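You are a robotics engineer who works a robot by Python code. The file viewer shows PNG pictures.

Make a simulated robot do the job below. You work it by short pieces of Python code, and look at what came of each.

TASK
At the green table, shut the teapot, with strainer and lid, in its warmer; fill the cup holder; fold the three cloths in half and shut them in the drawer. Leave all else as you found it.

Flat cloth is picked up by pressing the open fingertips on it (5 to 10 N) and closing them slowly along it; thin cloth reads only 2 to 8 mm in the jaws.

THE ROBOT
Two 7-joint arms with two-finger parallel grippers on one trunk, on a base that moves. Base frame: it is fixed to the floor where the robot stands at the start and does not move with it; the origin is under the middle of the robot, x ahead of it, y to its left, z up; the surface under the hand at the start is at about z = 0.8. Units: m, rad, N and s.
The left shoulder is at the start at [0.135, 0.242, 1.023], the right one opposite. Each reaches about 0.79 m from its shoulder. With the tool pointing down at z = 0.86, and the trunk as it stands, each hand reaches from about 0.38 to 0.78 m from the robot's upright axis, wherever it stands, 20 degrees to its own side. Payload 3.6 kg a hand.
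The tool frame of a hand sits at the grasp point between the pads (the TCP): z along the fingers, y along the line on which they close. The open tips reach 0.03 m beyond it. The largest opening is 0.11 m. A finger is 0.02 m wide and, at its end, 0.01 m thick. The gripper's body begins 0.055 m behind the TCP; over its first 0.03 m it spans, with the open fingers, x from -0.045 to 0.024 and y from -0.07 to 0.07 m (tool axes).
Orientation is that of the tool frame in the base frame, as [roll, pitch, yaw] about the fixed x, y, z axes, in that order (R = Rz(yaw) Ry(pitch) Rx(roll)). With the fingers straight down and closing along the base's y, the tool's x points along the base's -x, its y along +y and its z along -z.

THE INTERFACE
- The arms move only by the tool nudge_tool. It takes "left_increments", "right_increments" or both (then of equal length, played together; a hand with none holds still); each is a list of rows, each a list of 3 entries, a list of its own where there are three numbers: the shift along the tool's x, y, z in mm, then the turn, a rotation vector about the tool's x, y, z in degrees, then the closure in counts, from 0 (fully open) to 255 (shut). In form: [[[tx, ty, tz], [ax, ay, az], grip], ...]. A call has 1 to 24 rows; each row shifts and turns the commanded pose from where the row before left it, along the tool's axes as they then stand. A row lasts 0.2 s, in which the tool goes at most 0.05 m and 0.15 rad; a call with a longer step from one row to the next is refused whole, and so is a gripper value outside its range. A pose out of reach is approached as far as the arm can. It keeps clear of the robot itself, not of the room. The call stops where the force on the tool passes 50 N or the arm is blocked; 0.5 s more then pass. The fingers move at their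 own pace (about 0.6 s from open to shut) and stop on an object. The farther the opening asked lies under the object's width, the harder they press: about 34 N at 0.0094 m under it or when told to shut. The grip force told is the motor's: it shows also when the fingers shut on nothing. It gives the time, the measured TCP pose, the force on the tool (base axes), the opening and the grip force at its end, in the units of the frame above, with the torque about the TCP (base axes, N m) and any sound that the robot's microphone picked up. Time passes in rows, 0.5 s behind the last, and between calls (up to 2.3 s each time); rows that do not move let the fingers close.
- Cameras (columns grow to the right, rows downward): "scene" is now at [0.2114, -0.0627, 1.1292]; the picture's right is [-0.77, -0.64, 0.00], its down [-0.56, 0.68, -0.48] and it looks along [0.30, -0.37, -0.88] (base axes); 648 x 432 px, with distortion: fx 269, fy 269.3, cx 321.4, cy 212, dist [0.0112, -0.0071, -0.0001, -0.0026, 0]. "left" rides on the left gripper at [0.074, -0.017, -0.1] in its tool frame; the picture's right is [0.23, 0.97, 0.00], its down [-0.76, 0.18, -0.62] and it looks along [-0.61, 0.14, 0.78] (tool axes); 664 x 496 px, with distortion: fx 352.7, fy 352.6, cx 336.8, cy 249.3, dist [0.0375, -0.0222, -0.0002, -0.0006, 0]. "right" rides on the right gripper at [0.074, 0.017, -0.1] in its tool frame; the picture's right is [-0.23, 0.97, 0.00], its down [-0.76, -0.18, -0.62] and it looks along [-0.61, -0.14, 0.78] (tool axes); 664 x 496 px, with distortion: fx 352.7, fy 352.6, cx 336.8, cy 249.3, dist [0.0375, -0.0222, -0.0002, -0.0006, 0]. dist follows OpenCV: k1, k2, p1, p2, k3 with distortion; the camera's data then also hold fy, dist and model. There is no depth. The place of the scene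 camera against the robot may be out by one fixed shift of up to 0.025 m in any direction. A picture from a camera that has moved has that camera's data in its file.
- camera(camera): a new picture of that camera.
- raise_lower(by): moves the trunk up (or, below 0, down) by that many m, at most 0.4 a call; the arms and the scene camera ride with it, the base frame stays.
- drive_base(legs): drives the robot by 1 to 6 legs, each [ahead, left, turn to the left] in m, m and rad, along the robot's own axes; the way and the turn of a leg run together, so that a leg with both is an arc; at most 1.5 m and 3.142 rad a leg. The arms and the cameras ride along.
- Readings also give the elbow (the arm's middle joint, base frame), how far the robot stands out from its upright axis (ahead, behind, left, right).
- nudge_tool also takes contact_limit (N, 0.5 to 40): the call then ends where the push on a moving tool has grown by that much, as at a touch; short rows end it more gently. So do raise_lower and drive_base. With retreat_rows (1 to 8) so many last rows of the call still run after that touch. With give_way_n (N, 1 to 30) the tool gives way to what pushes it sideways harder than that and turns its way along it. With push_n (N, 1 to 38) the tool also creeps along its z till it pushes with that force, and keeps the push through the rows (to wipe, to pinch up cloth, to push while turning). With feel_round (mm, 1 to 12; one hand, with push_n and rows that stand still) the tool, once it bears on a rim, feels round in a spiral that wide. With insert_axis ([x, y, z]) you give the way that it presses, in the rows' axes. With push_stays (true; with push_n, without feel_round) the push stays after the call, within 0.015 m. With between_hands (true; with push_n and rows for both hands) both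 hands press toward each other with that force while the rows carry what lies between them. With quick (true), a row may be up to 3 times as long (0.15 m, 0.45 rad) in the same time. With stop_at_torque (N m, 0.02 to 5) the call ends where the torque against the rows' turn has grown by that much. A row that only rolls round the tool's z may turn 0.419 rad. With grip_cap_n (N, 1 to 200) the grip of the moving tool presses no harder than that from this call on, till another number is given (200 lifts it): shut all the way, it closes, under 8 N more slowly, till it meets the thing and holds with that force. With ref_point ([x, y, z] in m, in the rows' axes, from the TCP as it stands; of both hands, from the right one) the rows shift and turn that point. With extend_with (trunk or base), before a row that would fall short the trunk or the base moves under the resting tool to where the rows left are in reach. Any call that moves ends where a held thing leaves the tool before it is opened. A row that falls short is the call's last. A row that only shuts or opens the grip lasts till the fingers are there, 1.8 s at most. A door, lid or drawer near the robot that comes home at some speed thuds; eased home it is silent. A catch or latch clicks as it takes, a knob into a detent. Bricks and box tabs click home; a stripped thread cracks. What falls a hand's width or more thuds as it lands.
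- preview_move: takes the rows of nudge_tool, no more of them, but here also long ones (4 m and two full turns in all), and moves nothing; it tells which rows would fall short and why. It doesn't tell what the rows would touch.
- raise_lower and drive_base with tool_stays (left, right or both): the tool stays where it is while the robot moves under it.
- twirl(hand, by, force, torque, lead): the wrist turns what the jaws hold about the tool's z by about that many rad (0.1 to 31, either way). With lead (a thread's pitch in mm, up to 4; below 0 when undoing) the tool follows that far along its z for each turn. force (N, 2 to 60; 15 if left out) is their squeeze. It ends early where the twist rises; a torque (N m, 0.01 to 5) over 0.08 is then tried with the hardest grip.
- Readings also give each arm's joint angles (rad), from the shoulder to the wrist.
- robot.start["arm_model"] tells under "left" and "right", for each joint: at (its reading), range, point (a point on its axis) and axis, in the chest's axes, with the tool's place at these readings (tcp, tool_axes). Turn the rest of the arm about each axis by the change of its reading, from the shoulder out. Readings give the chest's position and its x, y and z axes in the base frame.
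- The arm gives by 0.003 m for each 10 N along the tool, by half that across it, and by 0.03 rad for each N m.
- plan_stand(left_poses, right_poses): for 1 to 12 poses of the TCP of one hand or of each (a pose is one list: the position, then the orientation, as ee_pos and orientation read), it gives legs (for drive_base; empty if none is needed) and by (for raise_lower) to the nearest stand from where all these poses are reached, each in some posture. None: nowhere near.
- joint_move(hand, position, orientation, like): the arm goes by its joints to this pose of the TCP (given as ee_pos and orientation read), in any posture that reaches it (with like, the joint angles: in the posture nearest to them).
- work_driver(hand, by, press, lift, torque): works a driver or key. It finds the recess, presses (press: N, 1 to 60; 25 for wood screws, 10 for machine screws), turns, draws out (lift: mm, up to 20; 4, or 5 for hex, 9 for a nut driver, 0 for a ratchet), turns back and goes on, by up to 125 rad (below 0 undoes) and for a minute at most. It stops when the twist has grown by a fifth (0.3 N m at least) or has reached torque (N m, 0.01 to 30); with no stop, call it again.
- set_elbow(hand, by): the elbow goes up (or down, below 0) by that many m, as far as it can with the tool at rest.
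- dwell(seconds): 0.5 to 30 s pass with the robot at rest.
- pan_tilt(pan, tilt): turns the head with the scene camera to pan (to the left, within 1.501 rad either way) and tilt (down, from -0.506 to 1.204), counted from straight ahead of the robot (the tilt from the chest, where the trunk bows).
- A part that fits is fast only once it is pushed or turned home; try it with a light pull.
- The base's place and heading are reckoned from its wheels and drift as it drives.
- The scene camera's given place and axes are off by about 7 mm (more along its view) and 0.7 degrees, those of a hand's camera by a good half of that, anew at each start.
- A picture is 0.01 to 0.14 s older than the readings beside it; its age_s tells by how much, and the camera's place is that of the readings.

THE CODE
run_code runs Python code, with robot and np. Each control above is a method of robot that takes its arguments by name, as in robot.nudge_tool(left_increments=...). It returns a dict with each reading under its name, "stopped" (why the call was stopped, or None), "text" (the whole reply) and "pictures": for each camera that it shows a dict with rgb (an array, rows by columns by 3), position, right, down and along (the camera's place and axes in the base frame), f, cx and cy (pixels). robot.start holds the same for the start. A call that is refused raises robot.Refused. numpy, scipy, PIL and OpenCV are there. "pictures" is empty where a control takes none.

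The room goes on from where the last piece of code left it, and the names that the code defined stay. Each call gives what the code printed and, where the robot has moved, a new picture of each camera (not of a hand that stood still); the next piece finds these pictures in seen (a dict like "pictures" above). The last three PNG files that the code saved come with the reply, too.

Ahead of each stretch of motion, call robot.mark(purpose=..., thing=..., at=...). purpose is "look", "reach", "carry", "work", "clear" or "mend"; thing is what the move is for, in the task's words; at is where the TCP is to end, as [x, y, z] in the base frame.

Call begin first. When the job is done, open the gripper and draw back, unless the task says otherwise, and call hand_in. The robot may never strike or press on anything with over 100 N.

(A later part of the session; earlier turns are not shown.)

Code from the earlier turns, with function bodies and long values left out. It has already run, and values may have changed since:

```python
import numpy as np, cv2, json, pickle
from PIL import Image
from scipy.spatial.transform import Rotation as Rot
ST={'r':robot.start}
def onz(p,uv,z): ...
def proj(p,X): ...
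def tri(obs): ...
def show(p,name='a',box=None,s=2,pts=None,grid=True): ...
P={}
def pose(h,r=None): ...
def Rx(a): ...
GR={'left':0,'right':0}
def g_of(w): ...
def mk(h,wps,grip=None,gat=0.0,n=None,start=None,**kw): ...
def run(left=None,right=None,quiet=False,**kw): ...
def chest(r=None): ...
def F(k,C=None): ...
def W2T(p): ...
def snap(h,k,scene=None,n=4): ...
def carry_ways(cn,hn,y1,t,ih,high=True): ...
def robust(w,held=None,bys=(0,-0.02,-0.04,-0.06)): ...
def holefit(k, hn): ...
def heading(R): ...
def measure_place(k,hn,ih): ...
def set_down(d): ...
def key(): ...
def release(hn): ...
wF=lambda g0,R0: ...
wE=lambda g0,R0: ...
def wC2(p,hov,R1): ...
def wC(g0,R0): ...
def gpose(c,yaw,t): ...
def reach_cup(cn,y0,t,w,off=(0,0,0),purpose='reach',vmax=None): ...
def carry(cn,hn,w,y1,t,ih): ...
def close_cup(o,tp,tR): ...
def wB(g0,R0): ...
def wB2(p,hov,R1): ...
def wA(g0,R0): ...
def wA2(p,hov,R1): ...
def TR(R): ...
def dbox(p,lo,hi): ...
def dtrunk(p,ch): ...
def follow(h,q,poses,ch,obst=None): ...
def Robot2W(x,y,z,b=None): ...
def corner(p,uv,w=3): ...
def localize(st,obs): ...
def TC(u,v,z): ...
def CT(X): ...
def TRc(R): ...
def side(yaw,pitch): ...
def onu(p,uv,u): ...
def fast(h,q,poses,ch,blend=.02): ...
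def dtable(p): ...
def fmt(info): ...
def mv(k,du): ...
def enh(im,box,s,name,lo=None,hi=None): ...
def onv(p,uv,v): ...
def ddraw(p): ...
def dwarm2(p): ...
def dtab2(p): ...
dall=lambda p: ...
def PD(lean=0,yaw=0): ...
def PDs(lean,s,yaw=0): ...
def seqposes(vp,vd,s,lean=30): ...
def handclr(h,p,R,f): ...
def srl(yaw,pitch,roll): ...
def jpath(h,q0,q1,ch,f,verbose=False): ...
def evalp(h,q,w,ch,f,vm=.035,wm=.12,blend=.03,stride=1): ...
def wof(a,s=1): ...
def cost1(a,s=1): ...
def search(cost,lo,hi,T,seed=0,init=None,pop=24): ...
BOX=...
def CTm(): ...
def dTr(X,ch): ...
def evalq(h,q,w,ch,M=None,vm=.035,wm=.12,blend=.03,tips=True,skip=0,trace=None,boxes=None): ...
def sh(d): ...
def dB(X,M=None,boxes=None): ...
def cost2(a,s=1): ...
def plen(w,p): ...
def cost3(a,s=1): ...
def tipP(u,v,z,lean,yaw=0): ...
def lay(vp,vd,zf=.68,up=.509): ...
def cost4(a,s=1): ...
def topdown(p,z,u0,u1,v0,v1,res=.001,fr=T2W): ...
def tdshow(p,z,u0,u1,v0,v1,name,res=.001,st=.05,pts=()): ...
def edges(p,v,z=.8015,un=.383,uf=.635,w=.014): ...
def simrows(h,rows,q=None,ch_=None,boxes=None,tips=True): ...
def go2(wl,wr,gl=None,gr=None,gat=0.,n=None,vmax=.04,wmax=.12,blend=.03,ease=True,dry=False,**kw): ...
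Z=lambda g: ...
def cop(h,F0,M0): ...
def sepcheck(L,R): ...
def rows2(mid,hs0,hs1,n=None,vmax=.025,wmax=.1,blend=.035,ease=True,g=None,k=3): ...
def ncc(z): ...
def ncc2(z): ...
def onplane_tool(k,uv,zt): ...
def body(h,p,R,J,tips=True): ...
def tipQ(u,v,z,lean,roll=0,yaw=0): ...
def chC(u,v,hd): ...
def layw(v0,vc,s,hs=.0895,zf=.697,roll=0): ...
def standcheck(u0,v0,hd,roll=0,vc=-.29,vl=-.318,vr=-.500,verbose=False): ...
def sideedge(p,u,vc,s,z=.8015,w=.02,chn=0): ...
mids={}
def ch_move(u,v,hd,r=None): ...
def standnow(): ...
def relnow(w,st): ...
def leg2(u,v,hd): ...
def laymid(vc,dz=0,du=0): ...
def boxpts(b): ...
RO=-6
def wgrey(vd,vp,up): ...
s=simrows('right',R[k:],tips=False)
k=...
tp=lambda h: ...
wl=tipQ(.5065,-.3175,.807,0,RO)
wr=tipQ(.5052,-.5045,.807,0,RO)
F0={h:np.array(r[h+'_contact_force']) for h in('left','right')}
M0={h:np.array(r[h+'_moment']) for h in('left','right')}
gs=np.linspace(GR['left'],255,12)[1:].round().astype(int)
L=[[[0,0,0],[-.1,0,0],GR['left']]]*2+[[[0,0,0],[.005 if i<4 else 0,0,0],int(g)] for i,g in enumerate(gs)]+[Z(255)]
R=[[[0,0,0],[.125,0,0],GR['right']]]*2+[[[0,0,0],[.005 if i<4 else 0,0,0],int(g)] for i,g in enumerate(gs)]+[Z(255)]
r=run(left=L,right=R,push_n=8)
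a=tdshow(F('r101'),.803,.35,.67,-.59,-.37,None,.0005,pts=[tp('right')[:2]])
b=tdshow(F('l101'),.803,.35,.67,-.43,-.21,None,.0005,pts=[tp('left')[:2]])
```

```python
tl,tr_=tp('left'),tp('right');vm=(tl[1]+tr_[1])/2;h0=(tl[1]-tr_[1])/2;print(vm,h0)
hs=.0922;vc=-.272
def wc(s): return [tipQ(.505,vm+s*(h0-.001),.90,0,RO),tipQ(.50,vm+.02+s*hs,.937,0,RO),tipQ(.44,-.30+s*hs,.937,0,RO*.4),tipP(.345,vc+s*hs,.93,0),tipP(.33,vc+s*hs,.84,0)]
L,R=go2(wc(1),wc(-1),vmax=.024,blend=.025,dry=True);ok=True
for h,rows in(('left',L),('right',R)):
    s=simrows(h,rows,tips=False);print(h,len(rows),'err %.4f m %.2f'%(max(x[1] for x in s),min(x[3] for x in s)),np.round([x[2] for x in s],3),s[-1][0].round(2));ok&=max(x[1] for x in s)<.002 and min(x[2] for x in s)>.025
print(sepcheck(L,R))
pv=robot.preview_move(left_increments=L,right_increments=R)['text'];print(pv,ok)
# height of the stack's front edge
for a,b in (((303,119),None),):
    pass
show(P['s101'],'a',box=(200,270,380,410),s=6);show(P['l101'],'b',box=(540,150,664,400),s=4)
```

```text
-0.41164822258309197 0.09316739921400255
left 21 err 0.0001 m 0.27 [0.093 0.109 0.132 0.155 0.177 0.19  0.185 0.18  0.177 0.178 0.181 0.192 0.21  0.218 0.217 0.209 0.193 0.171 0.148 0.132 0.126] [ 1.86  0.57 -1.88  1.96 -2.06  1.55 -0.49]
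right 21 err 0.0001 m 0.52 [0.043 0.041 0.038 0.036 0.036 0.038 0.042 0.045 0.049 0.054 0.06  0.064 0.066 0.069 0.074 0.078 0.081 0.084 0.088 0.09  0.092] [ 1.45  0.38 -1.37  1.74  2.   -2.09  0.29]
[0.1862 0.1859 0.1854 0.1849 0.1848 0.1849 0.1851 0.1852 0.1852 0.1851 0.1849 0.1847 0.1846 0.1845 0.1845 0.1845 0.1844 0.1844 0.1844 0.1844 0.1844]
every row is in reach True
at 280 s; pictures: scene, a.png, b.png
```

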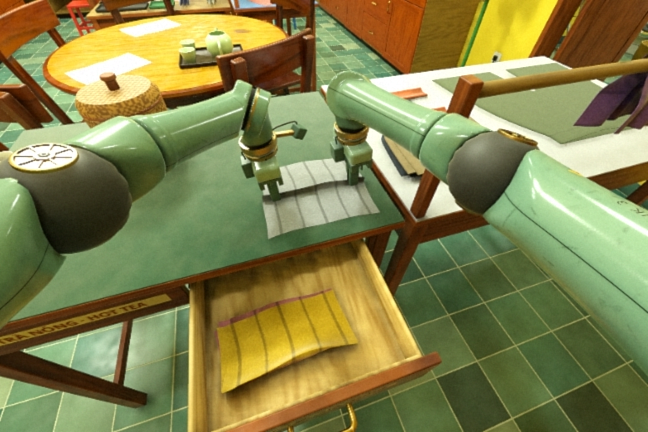

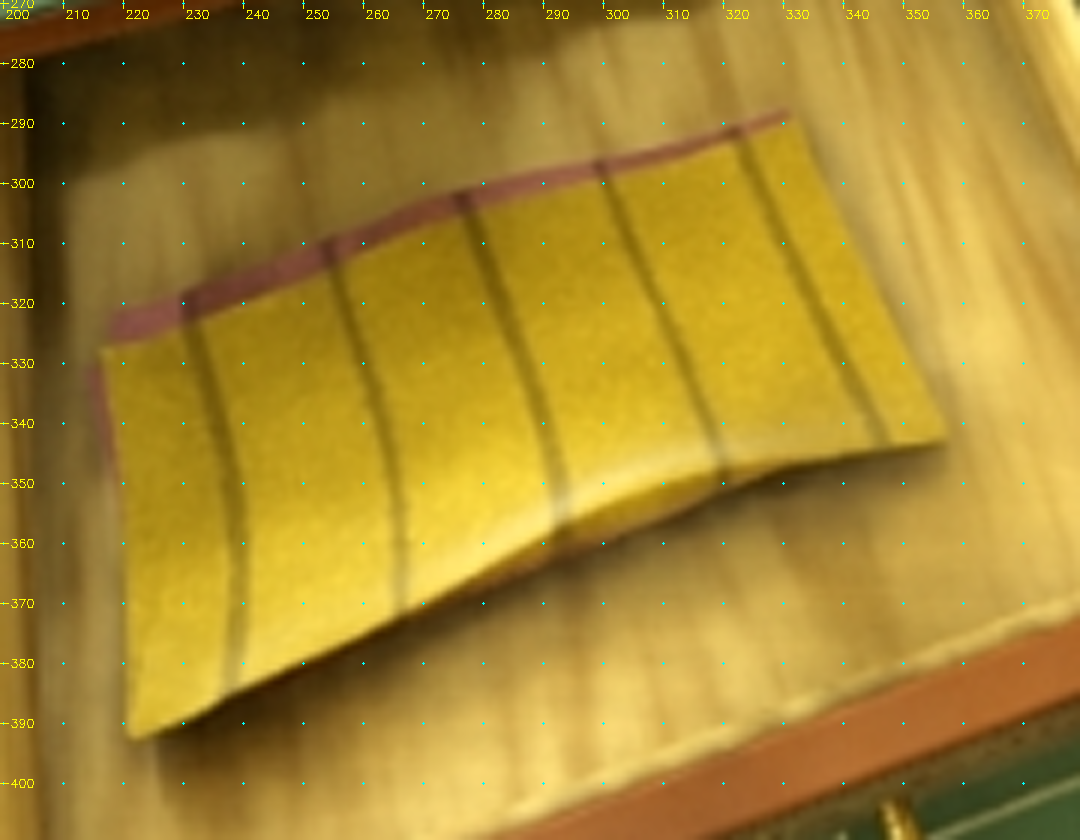

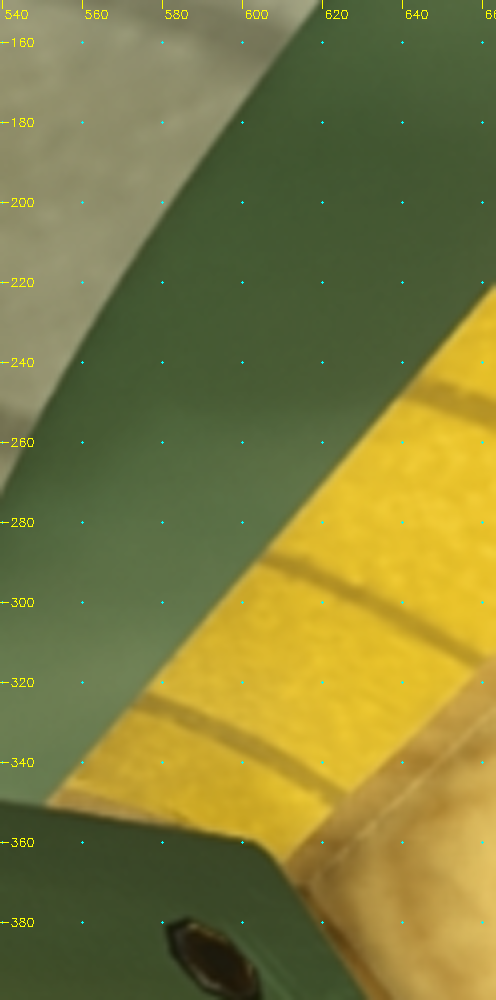

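```python
robot.mark(purpose='work',thing='grey cloth',at=[float(x) for x in wc(-1)[-1][0]])
r=run(left=L,right=R)
snap('right','r102','s102');snap('left','l102')
```

```text
left pos [0.353, -0.1324, 0.8657] rpy [3.138, 0.0, -1.428] F [0.4, -0.3, -0.3] M [-0.01, 0.03, 0.0] w 0.0022 gf 18.5 elb [0.2772, 0.1351, 1.136] q [1.854, 0.571, -1.883, 1.957, -2.063, 1.541, -0.482]
right pos [0.3799, -0.3157, 0.867] rpy [3.135, 0.003, -1.433] F [-0.4, 0.6, 0.0] M [-0.04, -0.07, 0.0] w 0.0024 gf 17.4 elb [0.2741, -0.5839, 1.0359] q [1.461, 0.387, -1.389, 1.735, 1.995, -2.063, 0.279]
left joints allow a turn about the tool's z of: [2.618, -4.014] | right joints allow a turn about the tool's z of: [3.491, -3.665] | robot x, y, heading: [-0.0999, -0.247, -0.017] | chest position: [-0.0255, -0.2465, 1.1277] | t 284.7
at 286 s; pictures: scene, right, left
```

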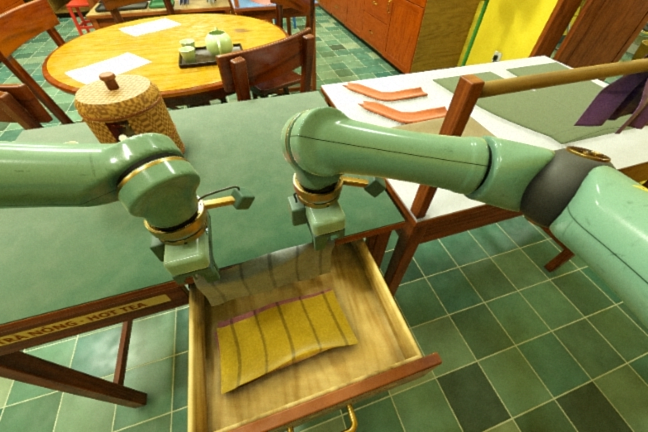

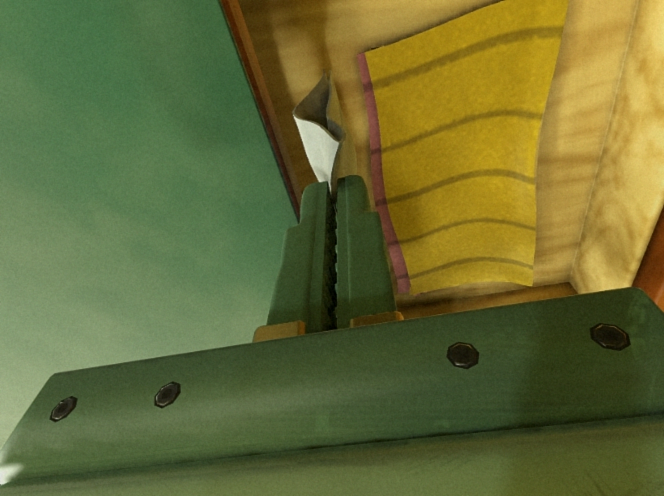

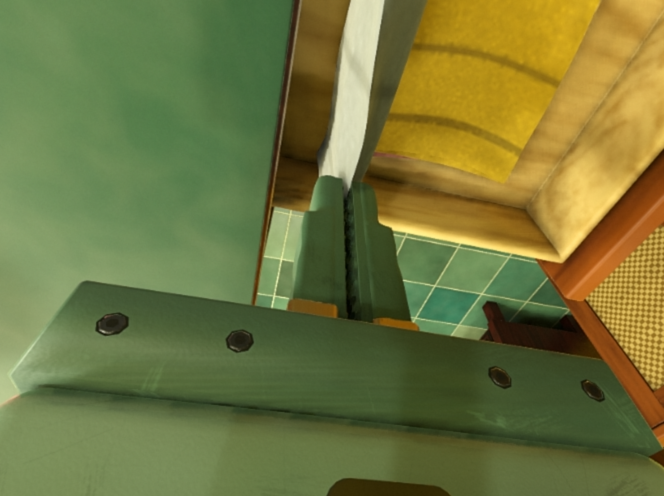

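```python
for n,a,b in(('s1',(531.5,266.5),(237,385.5)),('s2',(534.5,228),(266.5,372)),('s3',(535.5,180),(293.5,357)),('s4',(543.5,116),(320,347.5)),('s5',(562,30),(347,344))):
    X,res=tri([(F('r102'),a),(F('s102'),b)]);print(n,W2T(X).round(3),res)
for n,a,b in(('e1',(409,276),(232,321.5)),('e2',(397,243),(255.5,312.5)),('e3',(386,201),(278,303.5)),('e4',(380,151),(300.5,298.5)),('e5',(371,85),(323,292.5))):
    X,res=tri([(F('r102'),a),(F('s102'),b)]);print(n,W2T(X).round(3),res)
show(P['r102'],'a',box=(280,0,600,310),s=3.5)
```

```text
s1 [ 0.183 -0.173  0.706] [array([-0.2,  0.2]), array([0.1, 0.1])]
s2 [ 0.187 -0.225  0.711] [array([ 0.3, -0.3]), array([-0.2, -0.1])]
s3 [ 0.194 -0.275  0.715] [array([-0.3,  0.4]), array([0.2, 0.1])]
s4 [ 0.195 -0.325  0.715] [array([-0.4,  0.6]), array([0.2, 0.1])]
s5 [ 0.187 -0.375  0.709] [array([ 0.3, -0.5]), array([-0.2, -0. ])]
e1 [ 0.299 -0.173  0.693] [array([-1. ,  1.2]), array([0.5, 0.6])]
e2 [ 0.305 -0.219  0.691] [array([-0.1,  0.2]), array([0.1, 0.1])]
e3 [ 0.309 -0.268  0.691] [array([-0.7,  0.9]), array([0.3, 0.3])]
e4 [ 0.306 -0.316  0.69 ] [array([ 0., -0.]), array([-0., -0.])]
e5 [ 0.305 -0.366  0.689] [array([ 0.1, -0.2]), array([-0.1, -0. ])]
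at 286 s; pictures: a.png
```

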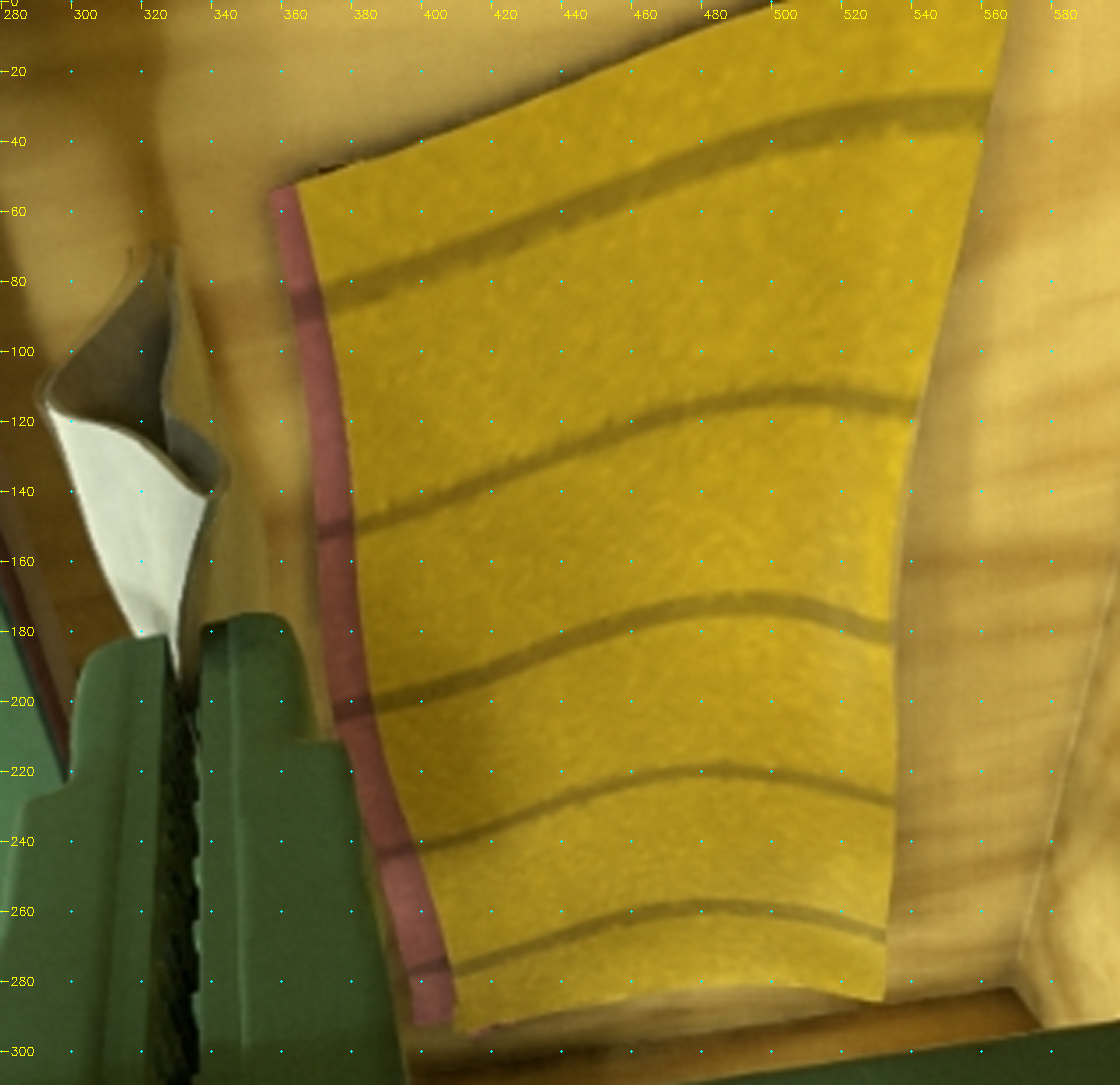

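```python
mid=[tipP(.335,vc,.793,0),tipP(.295,vc,.769,0),tipP(.252,vc,.737,0),tipP(.220,vc,.713,0)]
L,R=rows2(mid,None,hs,vmax=.014,blend=.008,k=8);ok=True
for h,rows in(('left',L),('right',R)):
    s=simrows(h,rows,tips=False);print(h,len(rows),'err %.4f m %.2f'%(max(x[1] for x in s),min(x[3] for x in s)),min(x[2] for x in s),s[-1][0].round(2));ok&=max(x[1] for x in s)<.002 and min(x[2] for x in s)>.015
robot.mark(purpose='carry',thing='grey cloth',at=[float(x) for x in tipP(.22,vc-hs,.713,0)[0]])
if ok and len(L)<=24:
    r=run(left=L,right=R)
    snap('right','r103','s103');snap('left','l103')
    show(P['r103'],'b',box=(60,70,440,300),s=3);show(P['l103'],'c',box=(40,0,480,260),s=2.7)
```

```text
left 16 err 0.0002 m 0.38 0.04846593981634557 [ 1.56  0.49 -2.05  2.13 -2.48  1.43 -0.04]
right 16 err 0.0002 m 0.51 0.04746552177200579 [ 1.13  0.5  -1.52  2.    1.56 -1.91  0.38]
left pos [0.2439, -0.1494, 0.7433] rpy [-3.142, -0.002, -1.435] F [0.3, -0.2, -0.2] M [0.01, 0.02, 0.0] w 0.0022 gf 18.6 elb [0.2759, 0.1149, 1.047] q [1.553, 0.494, -2.039, 2.129, -2.484, 1.436, -0.056]
right pos [0.2689, -0.3318, 0.7432] rpy [-3.141, -0.003, -1.433] F [-0.5, 0.5, 0.1] M [-0.05, -0.1, -0.01] w 0.0024 gf 17.4 elb [0.217, -0.6162, 0.95] q [1.126, 0.499, -1.515, 2.005, 1.56, -1.918, 0.386]
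left joints allow a turn about the tool's z of: [3.491, -3.491] | right joints allow a turn about the tool's z of: [2.618, -3.316] | robot x, y, heading: [-0.0999, -0.247, -0.017] | chest position: [-0.0255, -0.2466, 1.1276] | t 289.2
at 289 s; pictures: scene, right, left, b.png, c.png
```

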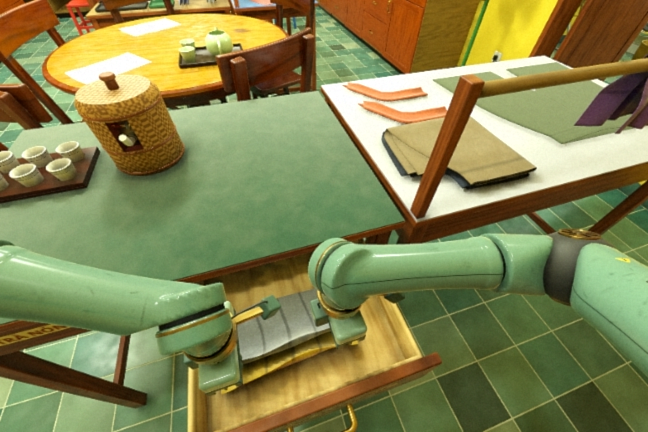

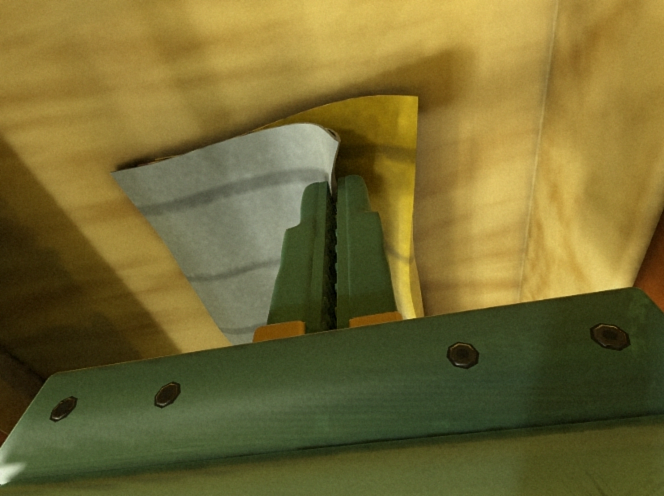

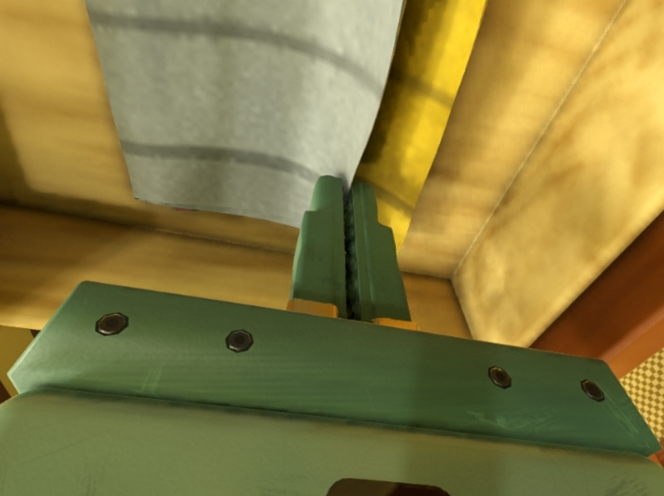

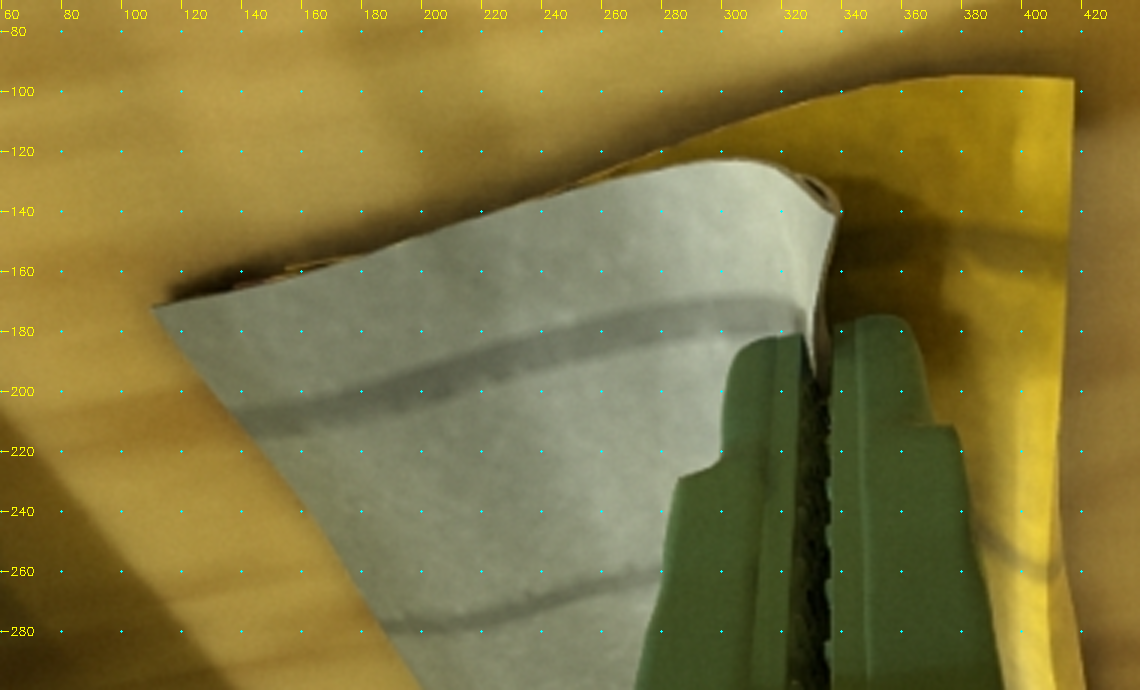

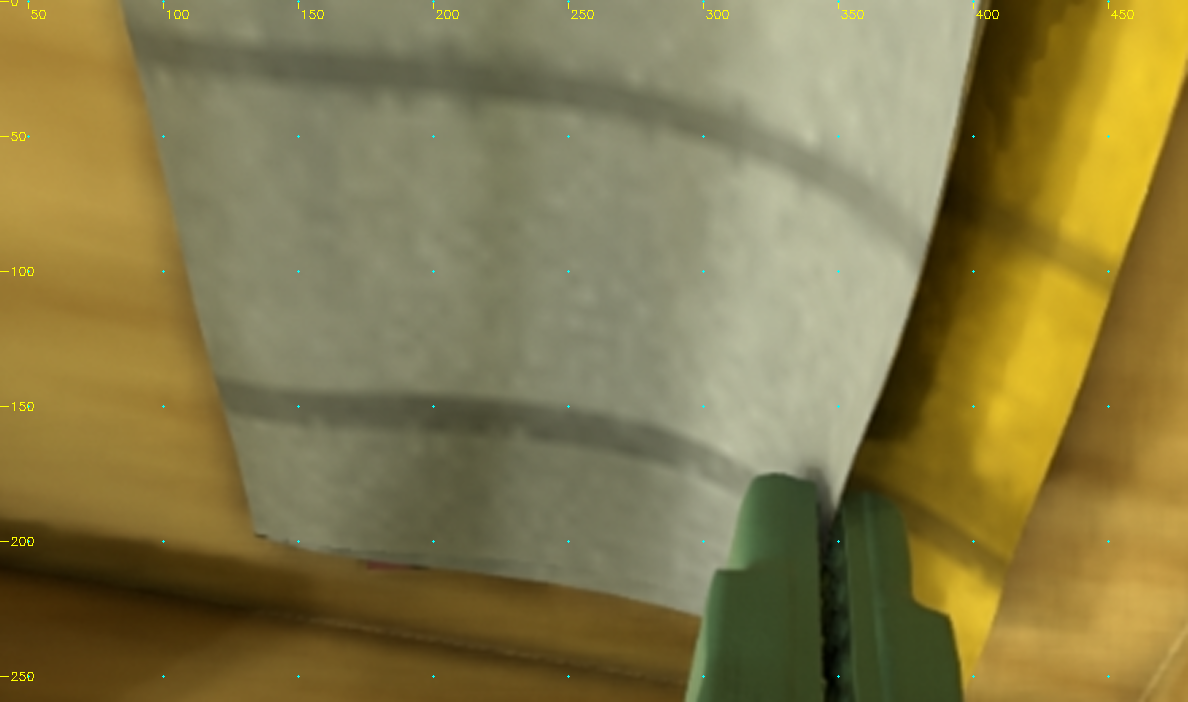

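```python
robot.mark(purpose='clear',thing='grey cloth',at=[float(x) for x in tipP(.19,vc-hs,.76,0)[0]])
L,R=rows2([tipP(.203,vc,.717,0),tipP(.193,vc,.726,0)],None,hs,n=4,ease=False,g=[g_of(.012),g_of(.022),g_of(.032),g_of(.042)])
r=run(left=L,right=R)
snap('right','r104','s104');snap('left','l104')
ch=chest();M=CTm()
for vv,l0 in((-.297,0),(-.297,8),(-.27,5),(-.32,0)):
    q=np.array(ST['r']['right_joint angles']);print(vv,l0)
    for w in[tipP(.19,-.355,.785,0),tipP(.13,vv,.80,0),tipP(.08,vv,.785,l0),tipP(.083,vv,.735,l0),tipP(.2,vv,.73,28),tipP(.345,vv,.725,52),tipP(.376,vv,.725,52),tipP(.30,vv,.76,52)]:
        d=evalq('right',q,[w],ch,M,tips=False,boxes=BOX[6:],vm=.015);q=d['q'];print('   ',sh(d))
```

```text
left pos [0.2169, -0.1514, 0.7561] rpy [3.141, -0.003, -1.428] F [0.3, -0.1, -0.2] M [0.02, 0.04, -0.01] w 0.0423 gf 0.2 elb [0.2769, 0.1129, 1.048] q [1.559, 0.487, -2.042, 2.231, -2.534, 1.494, 0.03]
right pos [0.2429, -0.335, 0.7561] rpy [-3.142, -0.002, -1.424] F [-0.4, 0.3, -0.4] M [-0.05, -0.06, 0.0] w 0.0414 gf 0.0 elb [0.217, -0.6229, 0.955] q [1.141, 0.522, -1.548, 2.117, 1.583, -1.957, 0.485]
left joints allow a turn about the tool's z of: [3.665, -3.316] | right joints allow a turn about the tool's z of: [2.443, -3.491] | robot x, y, heading: [-0.0999, -0.247, -0.017] | chest position: [-0.0255, -0.2466, 1.1276] | t 290.6
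-0.297 0
    ok=1.0 n=4.0 m=0.295 L=0.054 tot=0.215 obst=0.113 who=(0, 22, 0) trunk=0.14 q=[ 1.3   0.49 -1.54  2.22  1.8  -2.04  0.65] err=0.0 elb=[ 0.16 -0.64  0.99]
    ok=1.0 n=6.0 m=0.206 L=0.06 tot=0.356 obst=0.115 who=(5, 4, 3) trunk=0.07 q=[ 1.37  0.27 -1.66  2.31  1.85 -2.08  1.01] err=0.0 elb=[ 0.19 -0.58  1.  ]
    ok=1.0 n=4.0 m=0.106 L=0.046 tot=0.176 obst=0.116 who=(0, 4, 3) trunk=0.025 q=[ 1.33  0.22 -1.78  2.41  1.76 -2.09  1.19] err=0.0 elb=[ 0.19 -0.56  0.98]
    ok=1.0 n=4.0 m=0.129 L=0.049 tot=0.196 obst=0.126 who=(0, 4, 3) trunk=0.028 q=[ 1.18  0.27 -1.82  2.31  1.57 -2.06  1.04] err=0.0 elb=[ 0.16 -0.58  0.94]
    ok=1.0 n=7.0 m=0.215 L=0.081 tot=0.479 obst=0.145 who=(2, 4, 3) trunk=0.04 q=[ 1.19  0.28 -1.88  2.21  1.09 -2.1   0.98] err=0.0 elb=[ 0.16 -0.58  0.95]
    ok=1.0 n=10.0 m=0.335 L=0.055 tot=0.531 obst=0.054 who=(9, 16, 0) trunk=0.065 q=[ 1.27  0.23 -1.98  1.85  0.56 -1.76  0.85] err=0.0 elb=[ 0.18 -0.57  0.96]
    ok=1.0 n=3.0 m=0.587 L=0.039 tot=0.118 obst=0.03 who=(2, 16, 0) trunk=0.153 q=[ 1.32  0.21 -1.98  1.76  0.56 -1.64  0.79] err=0.0 elb=[ 0.18 -0.56  0.98]
    ok=1.0 n=6.0 m=0.449 L=0.068 tot=0.387 obst=0.043 who=(0, 22, 0) trunk=0.092 q=[ 1.22  0.28 -1.91  2.06  0.65 -2.03  0.91] err=0.0 elb=[ 0.16 -0.58  0.95]
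-0.297 8
    ok=1.0 n=4.0 m=0.295 L=0.054 tot=0.215 obst=0.113 who=(0, 22, 0) trunk=0.14 q=[ 1.3   0.49 -1.54  2.22  1.8  -2.04  0.65] err=0.0 elb=[ 0.16 -0.64  0.99]
    ok=1.0 n=6.0 m=0.206 L=0.06 tot=0.356 obst=0.115 who=(5, 4, 3) trunk=0.07 q=[ 1.37  0.27 -1.66  2.31  1.85 -2.08  1.01] err=0.0 elb=[ 0.19 -0.58  1.  ]
    ok=1.0 n=4.0 m=0.048 L=0.101 tot=0.357 obst=0.115 who=(1, 4, 3) trunk=-0.005 q=[ 1.36  0.16 -1.88  2.47  1.67 -2.18  1.37] err=0.0 elb=[ 0.2  -0.55  0.99]
    ok=1.0 n=4.0 m=0.072 L=0.055 tot=0.22 obst=0.122 who=(0, 4, 3) trunk=-0.001 q=[ 1.21  0.22 -1.94  2.36  1.45 -2.13  1.2 ] err=0.0 elb=[ 0.17 -0.56  0.95]
    ok=1.0 n=8.0 m=0.169 L=0.052 tot=0.353 obst=0.136 who=(7, 4, 3) trunk=0.014 q=[ 1.25  0.26 -1.93  2.21  1.1  -2.07  1.02] err=0.0 elb=[ 0.17 -0.57  0.96]
    ok=1.0 n=10.0 m=0.335 L=0.053 tot=0.519 obst=0.054 who=(9, 16, 0) trunk=0.065 q=[ 1.31  0.21 -2.02  1.85  0.58 -1.76  0.89] err=0.0 elb=[ 0.18 -0.56  0.97]
    ok=1.0 n=3.0 m=0.545 L=0.04 tot=0.121 obst=0.03 who=(2, 16, 0) trunk=0.153 q=[ 1.35  0.19 -2.02  1.76  0.58 -1.64  0.83] err=0.0 elb=[ 0.19 -0.56  0.98]
    ok=1.0 n=6.0 m=0.449 L=0.069 tot=0.392 obst=0.043 who=(0, 22, 0) trunk=0.092 q=[ 1.26  0.26 -1.96  2.06  0.68 -2.03  0.96] err=0.0 elb=[ 0.17 -0.58  0.96]
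-0.27 5
    ok=1.0 n=4.0 m=0.295 L=0.054 tot=0.215 obst=0.113 who=(0, 22, 0) trunk=0.14 q=[ 1.3   0.49 -1.54  2.22  1.8  -2.04  0.65] err=0.0 elb=[ 0.16 -0.64  0.99]
    ok=1.0 n=8.0 m=0.266 L=0.053 tot=0.389 obst=0.112 who=(7, 4, 3) trunk=0.066 q=[ 1.38  0.17 -1.67  2.24  1.86 -2.08  1.04] err=0.0 elb=[ 0.2  -0.55  1.  ]
    ok=1.0 n=4.0 m=0.141 L=0.075 tot=0.278 obst=0.113 who=(0, 4, 3) trunk=0.002 q=[ 1.36  0.08 -1.84  2.37  1.73 -2.12  1.32] err=0.0 elb=[ 0.2  -0.52  0.99]
    ok=1.0 n=4.0 m=0.163 L=0.051 tot=0.202 obst=0.124 who=(0, 4, 3) trunk=0.005 q=[ 1.22  0.14 -1.9   2.27  1.53 -2.08  1.17] err=0.0 elb=[ 0.18 -0.54  0.95]
    ok=1.0 n=8.0 m=0.252 L=0.056 tot=0.376 obst=0.134 who=(7, 4, 3) trunk=0.019 q=[ 1.25  0.16 -1.93  2.14  1.15 -2.09  1.06] err=0.0 elb=[ 0.18 -0.55  0.96]
    ok=1.0 n=10.0 m=0.398 L=0.053 tot=0.516 obst=0.054 who=(9, 16, 0) trunk=0.061 q=[ 1.32  0.12 -2.03  1.79  0.63 -1.79  0.92] err=0.0 elb=[ 0.19 -0.54  0.97]
    ok=1.0 n=3.0 m=0.507 L=0.042 tot=0.124 obst=0.03 who=(2, 16, 0) trunk=0.149 q=[ 1.36  0.11 -2.03  1.7   0.63 -1.66  0.86] err=0.0 elb=[ 0.2  -0.53  0.98]
    ok=1.0 n=6.0 m=0.51 L=0.072 tot=0.406 obst=0.043 who=(0, 22, 0) trunk=0.088 q=[ 1.26  0.16 -1.96  2.    0.73 -2.07  1.  ] err=0.0 elb=[ 0.18 -0.55  0.96]
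-0.32 0
    ok=1.0 n=4.0 m=0.295 L=0.054 tot=0.215 obst=0.113 who=(0, 22, 0) trunk=0.14 q=[ 1.3   0.49 -1.54  2.22  1.8  -2.04  0.65] err=0.0 elb=[ 0.16 -0.64  0.99]
    ok=1.0 n=5.0 m=0.155 L=0.065 tot=0.32 obst=0.125 who=(4, 4, 3) trunk=0.073 q=[ 1.36  0.36 -1.65  2.36  1.84 -2.08  0.97] err=0.0 elb=[ 0.18 -0.6   1.  ]
    ok=1.0 n=4.0 m=0.05 L=0.046 tot=0.178 obst=0.125 who=(0, 4, 3) trunk=0.028 q=[ 1.32  0.31 -1.78  2.46  1.75 -2.1   1.15] err=0.0 elb=[ 0.18 -0.59  0.98]
    ok=1.0 n=4.0 m=0.074 L=0.051 tot=0.203 obst=0.135 who=(0, 4, 3) trunk=0.031 q=[ 1.16  0.36 -1.81  2.36  1.54 -2.07  1.  ] err=0.0 elb=[ 0.15 -0.6   0.94]
    ok=1.0 n=7.0 m=0.163 L=0.086 tot=0.507 obst=0.154 who=(6, 22, 0) trunk=0.043 q=[ 1.16  0.37 -1.86  2.25  1.04 -2.08  0.92] err=0.0 elb=[ 0.14 -0.6   0.94]
    ok=1.0 n=10.0 m=0.287 L=0.055 tot=0.536 obst=0.054 who=(9, 16, 0) trunk=0.068 q=[ 1.25  0.32 -1.95  1.9   0.5  -1.73  0.79] err=0.0 elb=[ 0.16 -0.59  0.96]
    ok=1.0 n=3.0 m=0.622 L=0.037 tot=0.112 obst=0.03 who=(2, 16, 0) trunk=0.156 q=[ 1.29  0.29 -1.94  1.8   0.51 -1.61  0.74] err=0.0 elb=[ 0.17 -0.59  0.97]
    ok=1.0 n=6.0 m=0.402 L=0.064 tot=0.369 obst=0.043 who=(0, 22, 0) trunk=0.096 q=[ 1.19  0.36 -1.89  2.11  0.58 -1.98  0.84] err=0.0 elb=[ 0.15 -0.6   0.95]
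at 291 s; pictures: scene, right, left
```

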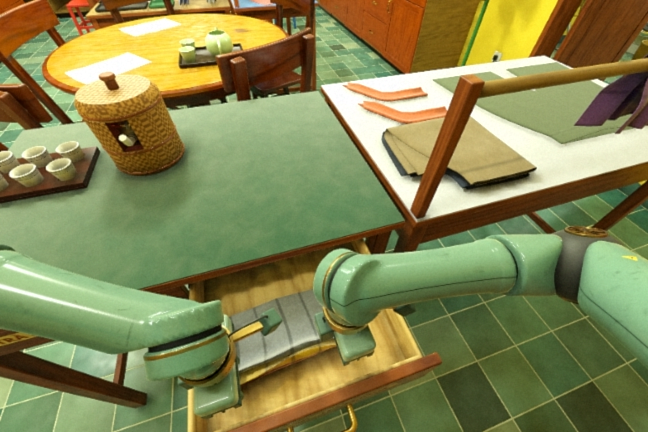

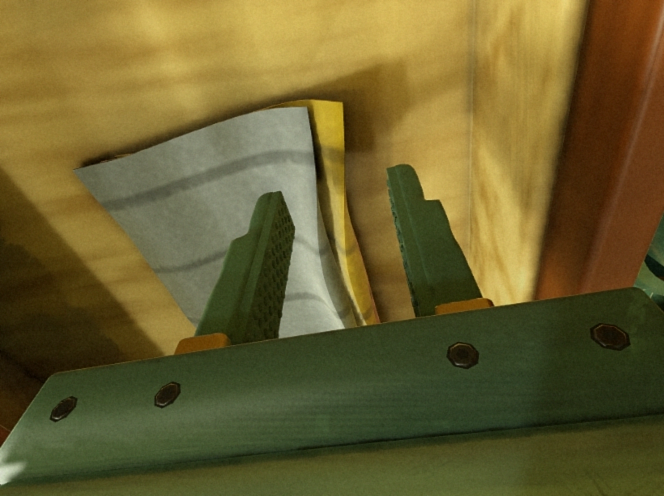

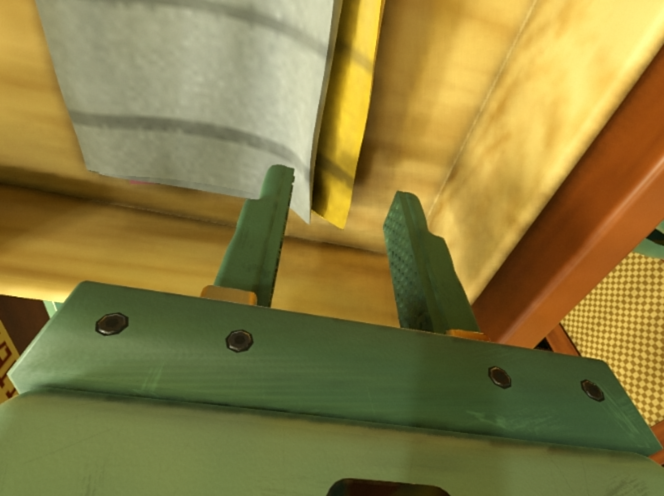

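```python
vv=-.303
wr=[tipP(.19,-.355,.785,0),tipP(.13,vv,.803,-2),tipP(.079,vv,.79,-3)]
wl=[tipP(.195,-.175,.80,0),tipP(.235,-.06,.875,0),tipP(.27,.04,.90,3)]
N=12;L=mk('left',wl,0,.45,N,vmax=.03,blend=.025);R=mk('right',wr,255,.3,N,vmax=.02,blend=.012);ok=True
for h,rows in(('left',L),('right',R)):
    s=simrows(h,rows,tips=False);print(h,len(rows),'err %.4f m %.2f'%(max(x[1] for x in s),min(x[3] for x in s)),np.round([x[2] for x in s],3),s[-1][0].round(2));ok&=max(x[1] for x in s)<.002 and min(x[2] for x in s)>.015
print(sepcheck(L,R))
p,Rr=pose('right');o=[]
for t,a,g in R:
    p=p+Rr@np.array(t)/1000;Rr=Rr@Rot.from_rotvec(a,degrees=True).as_matrix();o.append(CT(p+.03*Rr[:,2])[[0,2]].round(3).tolist())
print(o)
pv=robot.preview_move(left_increments=L,right_increments=R)['text'];print(pv,ok)
robot.mark(purpose='reach',thing='drawer',at=[float(x) for x in tipP(.083,vv,.735,0)[0]])
if ok and 'every row' in pv:
    r=run(left=L,right=R)
    snap('right','r105','s105');snap('left','l105')
    tdshow(F('r105'),.70,.12,.38,-.50,-.10,'a',.0005)
```

```text
left 12 err 0.0106 m 0.04 [0.053 0.075 0.106 0.13  0.148 0.156 0.167 0.175 0.181 0.186 0.19  0.192] [ 2.65  1.37 -2.52  2.43 -2.08  1.65 -0.93]
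right 12 err 0.0001 m 0.11 [0.049 0.061 0.08  0.097 0.105 0.109 0.115 0.117 0.115 0.11  0.107 0.104] [ 1.33  0.26 -1.75  2.41  1.82 -2.07  1.13]
[0.1851 0.1846 0.1871 0.2011 0.2204 0.2408 0.263  0.2881 0.3238 0.3655 0.395  0.4077]
[[0.193, 0.732], [0.192, 0.745], [0.191, 0.764], [0.188, 0.781], [0.177, 0.789], [0.163, 0.793], [0.149, 0.797], [0.134, 0.801], [0.117, 0.8], [0.098, 0.795], [0.085, 0.791], [0.079, 0.79]]
right hand would fall short: row 10, 11, 12 (row 10: the arm would meet the robot's body; short by 0.017 m and 0.0 rad; the last pose is in reach with the trunk moved by 0.1 m; with extend_with the robot looks for a place from which the rows are in reach) False
at 291 s; pictures: scene
```

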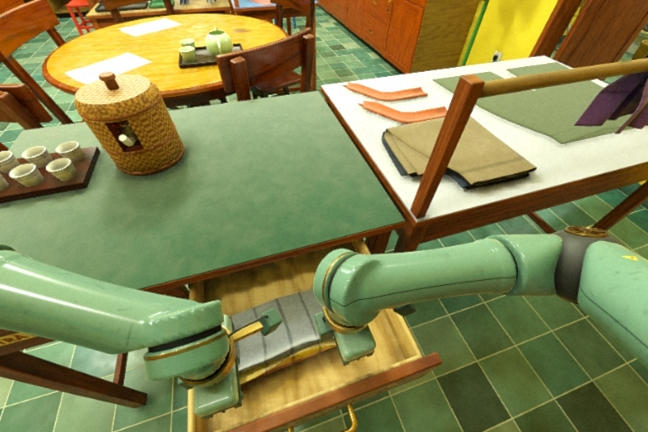

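```python
for vv,ln in((-.303,-10),(-.303,-15),(-.33,-12),(-.36,-12),(-.36,-16)):
    wr=[tipP(.19,-.36,.785,-3),tipP(.13,(vv*3-.36)/4,.80,ln*.7),tipP(.077,vv,.788,ln),tipP(.075,vv,.745,ln),tipP(.13,vv,.738,0),tipP(.22,vv,.73,28)]
    R=mk('right',wr,255,.3,22,vmax=.02,blend=.008)
    s=simrows('right',R,tips=False);print(vv,ln,'err %.4f m %.2f'%(max(x[1] for x in s),min(x[3] for x in s)),robot.preview_move(right_increments=R)['text'][:150])
```

```text
-0.303 -10 err 0.0001 m 0.18 right hand would fall short: row 11 (row 11: the arm would meet the robot's body; short by 0.013 m and 0.017 rad; another posture of the arm reaches t
-0.303 -15 err 0.0001 m 0.24 every row is in reach
-0.33 -12 err 0.0001 m 0.15 every row is in reach
-0.36 -12 err 0.0001 m 0.09 every row is in reach
-0.36 -16 err 0.0001 m 0.14 every row is in reach
at 291 s; pictures: scene
```

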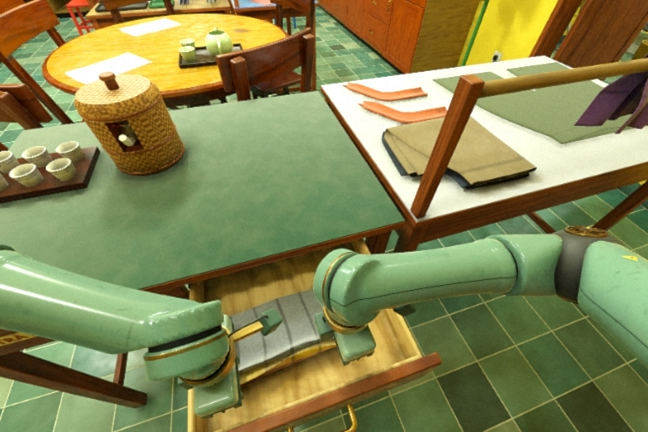

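```python
vv=-.335;ln=-16
wr=[tipP(.19,-.36,.785,-4),tipP(.13,-.342,.80,-12),tipP(.082,vv,.79,ln)]
wl=[tipP(.198,-.175,.80,0),tipP(.26,-.09,.87,0),tipP(.32,-.01,.885,3)]
N=12;L=mk('left',wl,0,.45,N,vmax=.03,blend=.025);R=mk('right',wr,255,.3,N,vmax=.02,blend=.012);ok=True
for h,rows in(('left',L),('right',R)):
    s=simrows(h,rows,tips=False);print(h,len(rows),'err %.4f m %.2f'%(max(x[1] for x in s),min(x[3] for x in s)),np.round([x[2] for x in s],3),s[-1][0].round(2));ok&=max(x[1] for x in s)<.002 and min(x[2] for x in s)>.015
pv=robot.preview_move(left_increments=L,right_increments=R)['text'];print(pv,ok)
robot.mark(purpose='reach',thing='drawer',at=[float(x) for x in tipP(.075,vv,.745,ln)[0]])
if ok and 'every row' in pv:
    r=run(left=L,right=R)
    snap('right','r105','s105');snap('left','l105')
    tdshow(F('r105'),.77,.02,.2,-.45,-.20,'a',.0004,pts=[tp('right')[:2]])
    show(P['s105'],'b',box=(180,250,450,432),s=4)
```

```text
left 12 err 0.0002 m 0.12 [0.052 0.073 0.102 0.126 0.139 0.145 0.154 0.161 0.164 0.168 0.172 0.174] [ 2.09  1.16 -2.    2.25 -2.1   1.63 -0.83]
right 12 err 0.0002 m 0.19 [0.048 0.061 0.078 0.096 0.107 0.113 0.117 0.115 0.111 0.106 0.099 0.095] [ 1.3   0.43 -1.64  2.33  2.   -1.99  0.84]
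every row is in reach True
left pos [0.3174, 0.0314, 0.9147] rpy [-3.089, 0.003, -1.433] F [0.2, -0.1, -0.4] M [0.02, 0.02, 0.0] w 0.11 gf 0.0 elb [0.149, 0.267, 1.1552] q [2.063, 1.155, -1.967, 2.25, -2.115, 1.651, -0.833]
right pos [0.1366, -0.3202, 0.8185] rpy [2.866, 0.005, -1.433] F [0.2, 0.3, -0.2] M [-0.03, 0.02, 0.01] w 0.0 gf 17.5 elb [0.2491, -0.597, 0.985] q [1.297, 0.431, -1.639, 2.332, 1.995, -1.988, 0.841]
left joints allow a turn about the tool's z of: [2.269, -4.014] | right joints allow a turn about the tool's z of: [0.873, -3.665] | robot x, y, heading: [-0.0999, -0.247, -0.017] | chest position: [-0.0255, -0.2465, 1.1275] | t 294.2
at 294 s; pictures: scene, right, left, a.png, b.png
```

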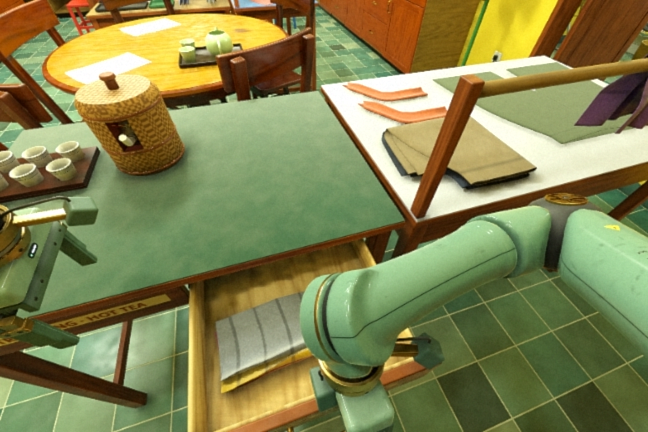

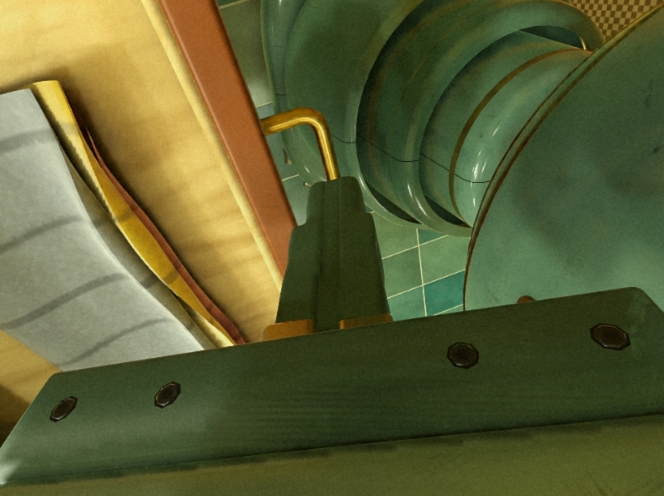

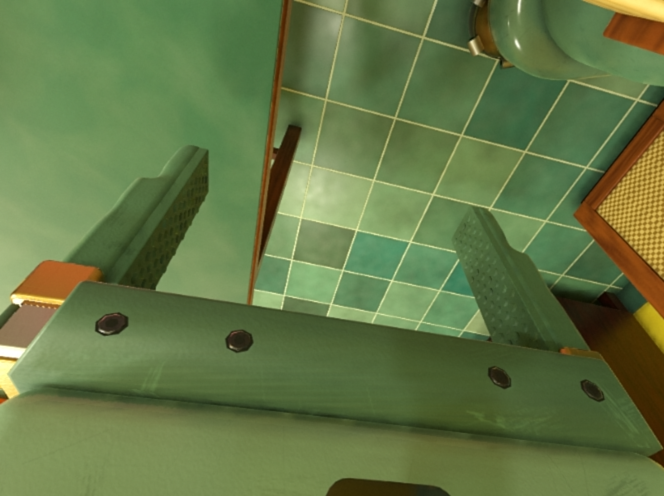

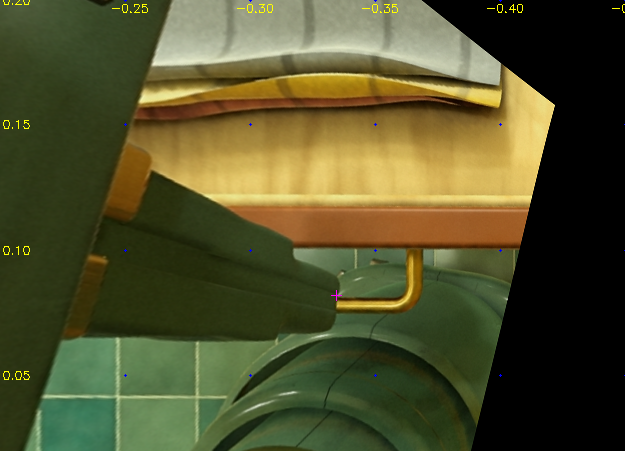

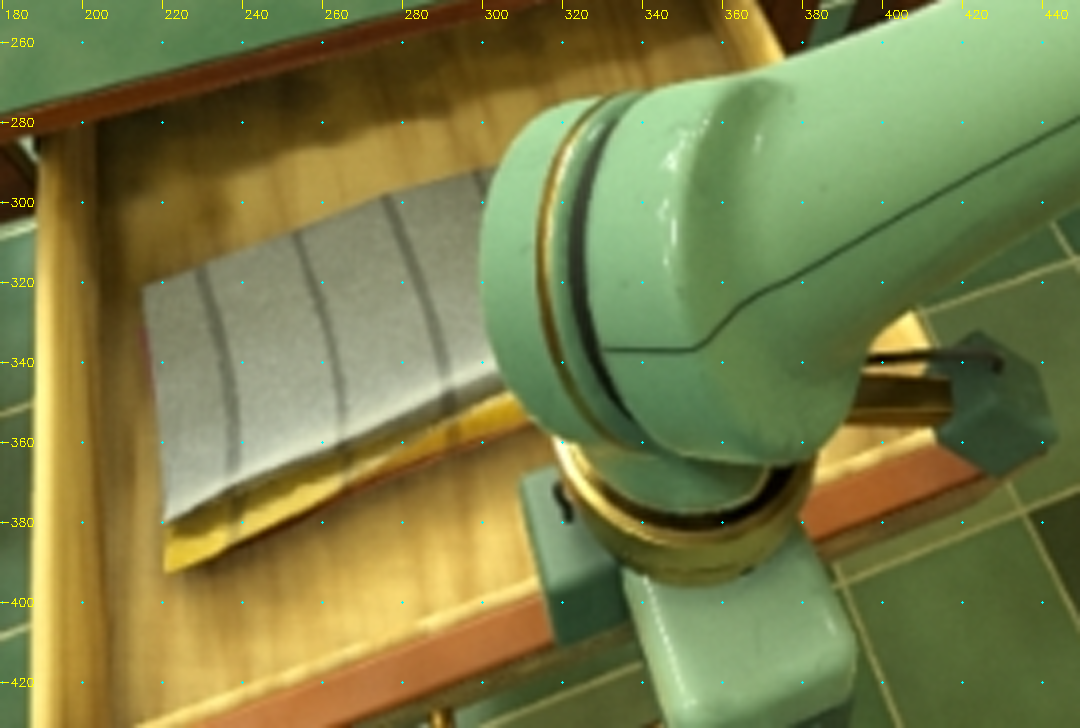

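```python
for z in(.42,.45,.48): print(z,W2T(onz(F('l105'),(574,213),z)).round(3),W2T(onz(F('l105'),(664,322),z)).round(3),W2T(onz(F('l105'),(664,100),z)).round(3))
X=onz(F('l105'),(574,213),.45)
ks=[k for k in P if k[0] in 'lr' and 'rgb' in P[k]]
vis=[]
for k in ks:
    try:
        p=F(k);d=(X-np.array(p['position']))@np.array(p['along']);uv=proj(p,X)
        if d>.2 and 5<uv[0]<660 and 5<uv[1]<330: vis.append((k,uv.round()))
    except Exception as e: pass
print(vis)
ims=[]
for k,uv in vis[:18]:
    im=P[k]['rgb'].copy();cv2.circle(im,(int(uv[0]),int(uv[1])),4,(255,0,255),1);im=cv2.copyMakeBorder(im,100,100,100,100,0);c=im[int(uv[1]):int(uv[1])+200,int(uv[0]):int(uv[0])+200].copy();cv2.putText(c,k,(3,15),0,.5,(255,255,0),1);ims.append(c)
while len(ims)%6: ims.append(ims[0]*0)
Image.fromarray(np.vstack([np.hstack(ims[i:i+6]) for i in range(0,len(ims),6)])).save('a.png')
```

```text
0.42 [-0.166  0.175  0.42 ] [-0.553  0.389  0.42 ] [-0.168 -0.038  0.42 ]
0.45 [-0.141  0.162  0.45 ] [-0.508  0.365  0.45 ] [-0.142 -0.04   0.45 ]
0.48 [-0.116  0.149  0.48 ] [-0.464  0.341  0.48 ] [-0.117 -0.043  0.48 ]
[('l83', array([657., 242.])), ('l85', array([644., 228.])), ('r90', array([629., 302.])), ('r91', array([629., 302.])), ('r92', array([629., 302.])), ('l96', array([638.,  81.])), ('r97', array([609., 252.])), ('l97', array([502., 262.])), ('l98', array([483., 329.])), ('l99', array([469., 321.])), ('r102', array([631., 276.])), ('l102', array([520., 287.])), ('l103', array([493., 327.])), ('l104', array([475., 319.])), ('r105', array([449., 293.])), ('l105', array([574., 213.]))]
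at 294 s; pictures: a.png
```

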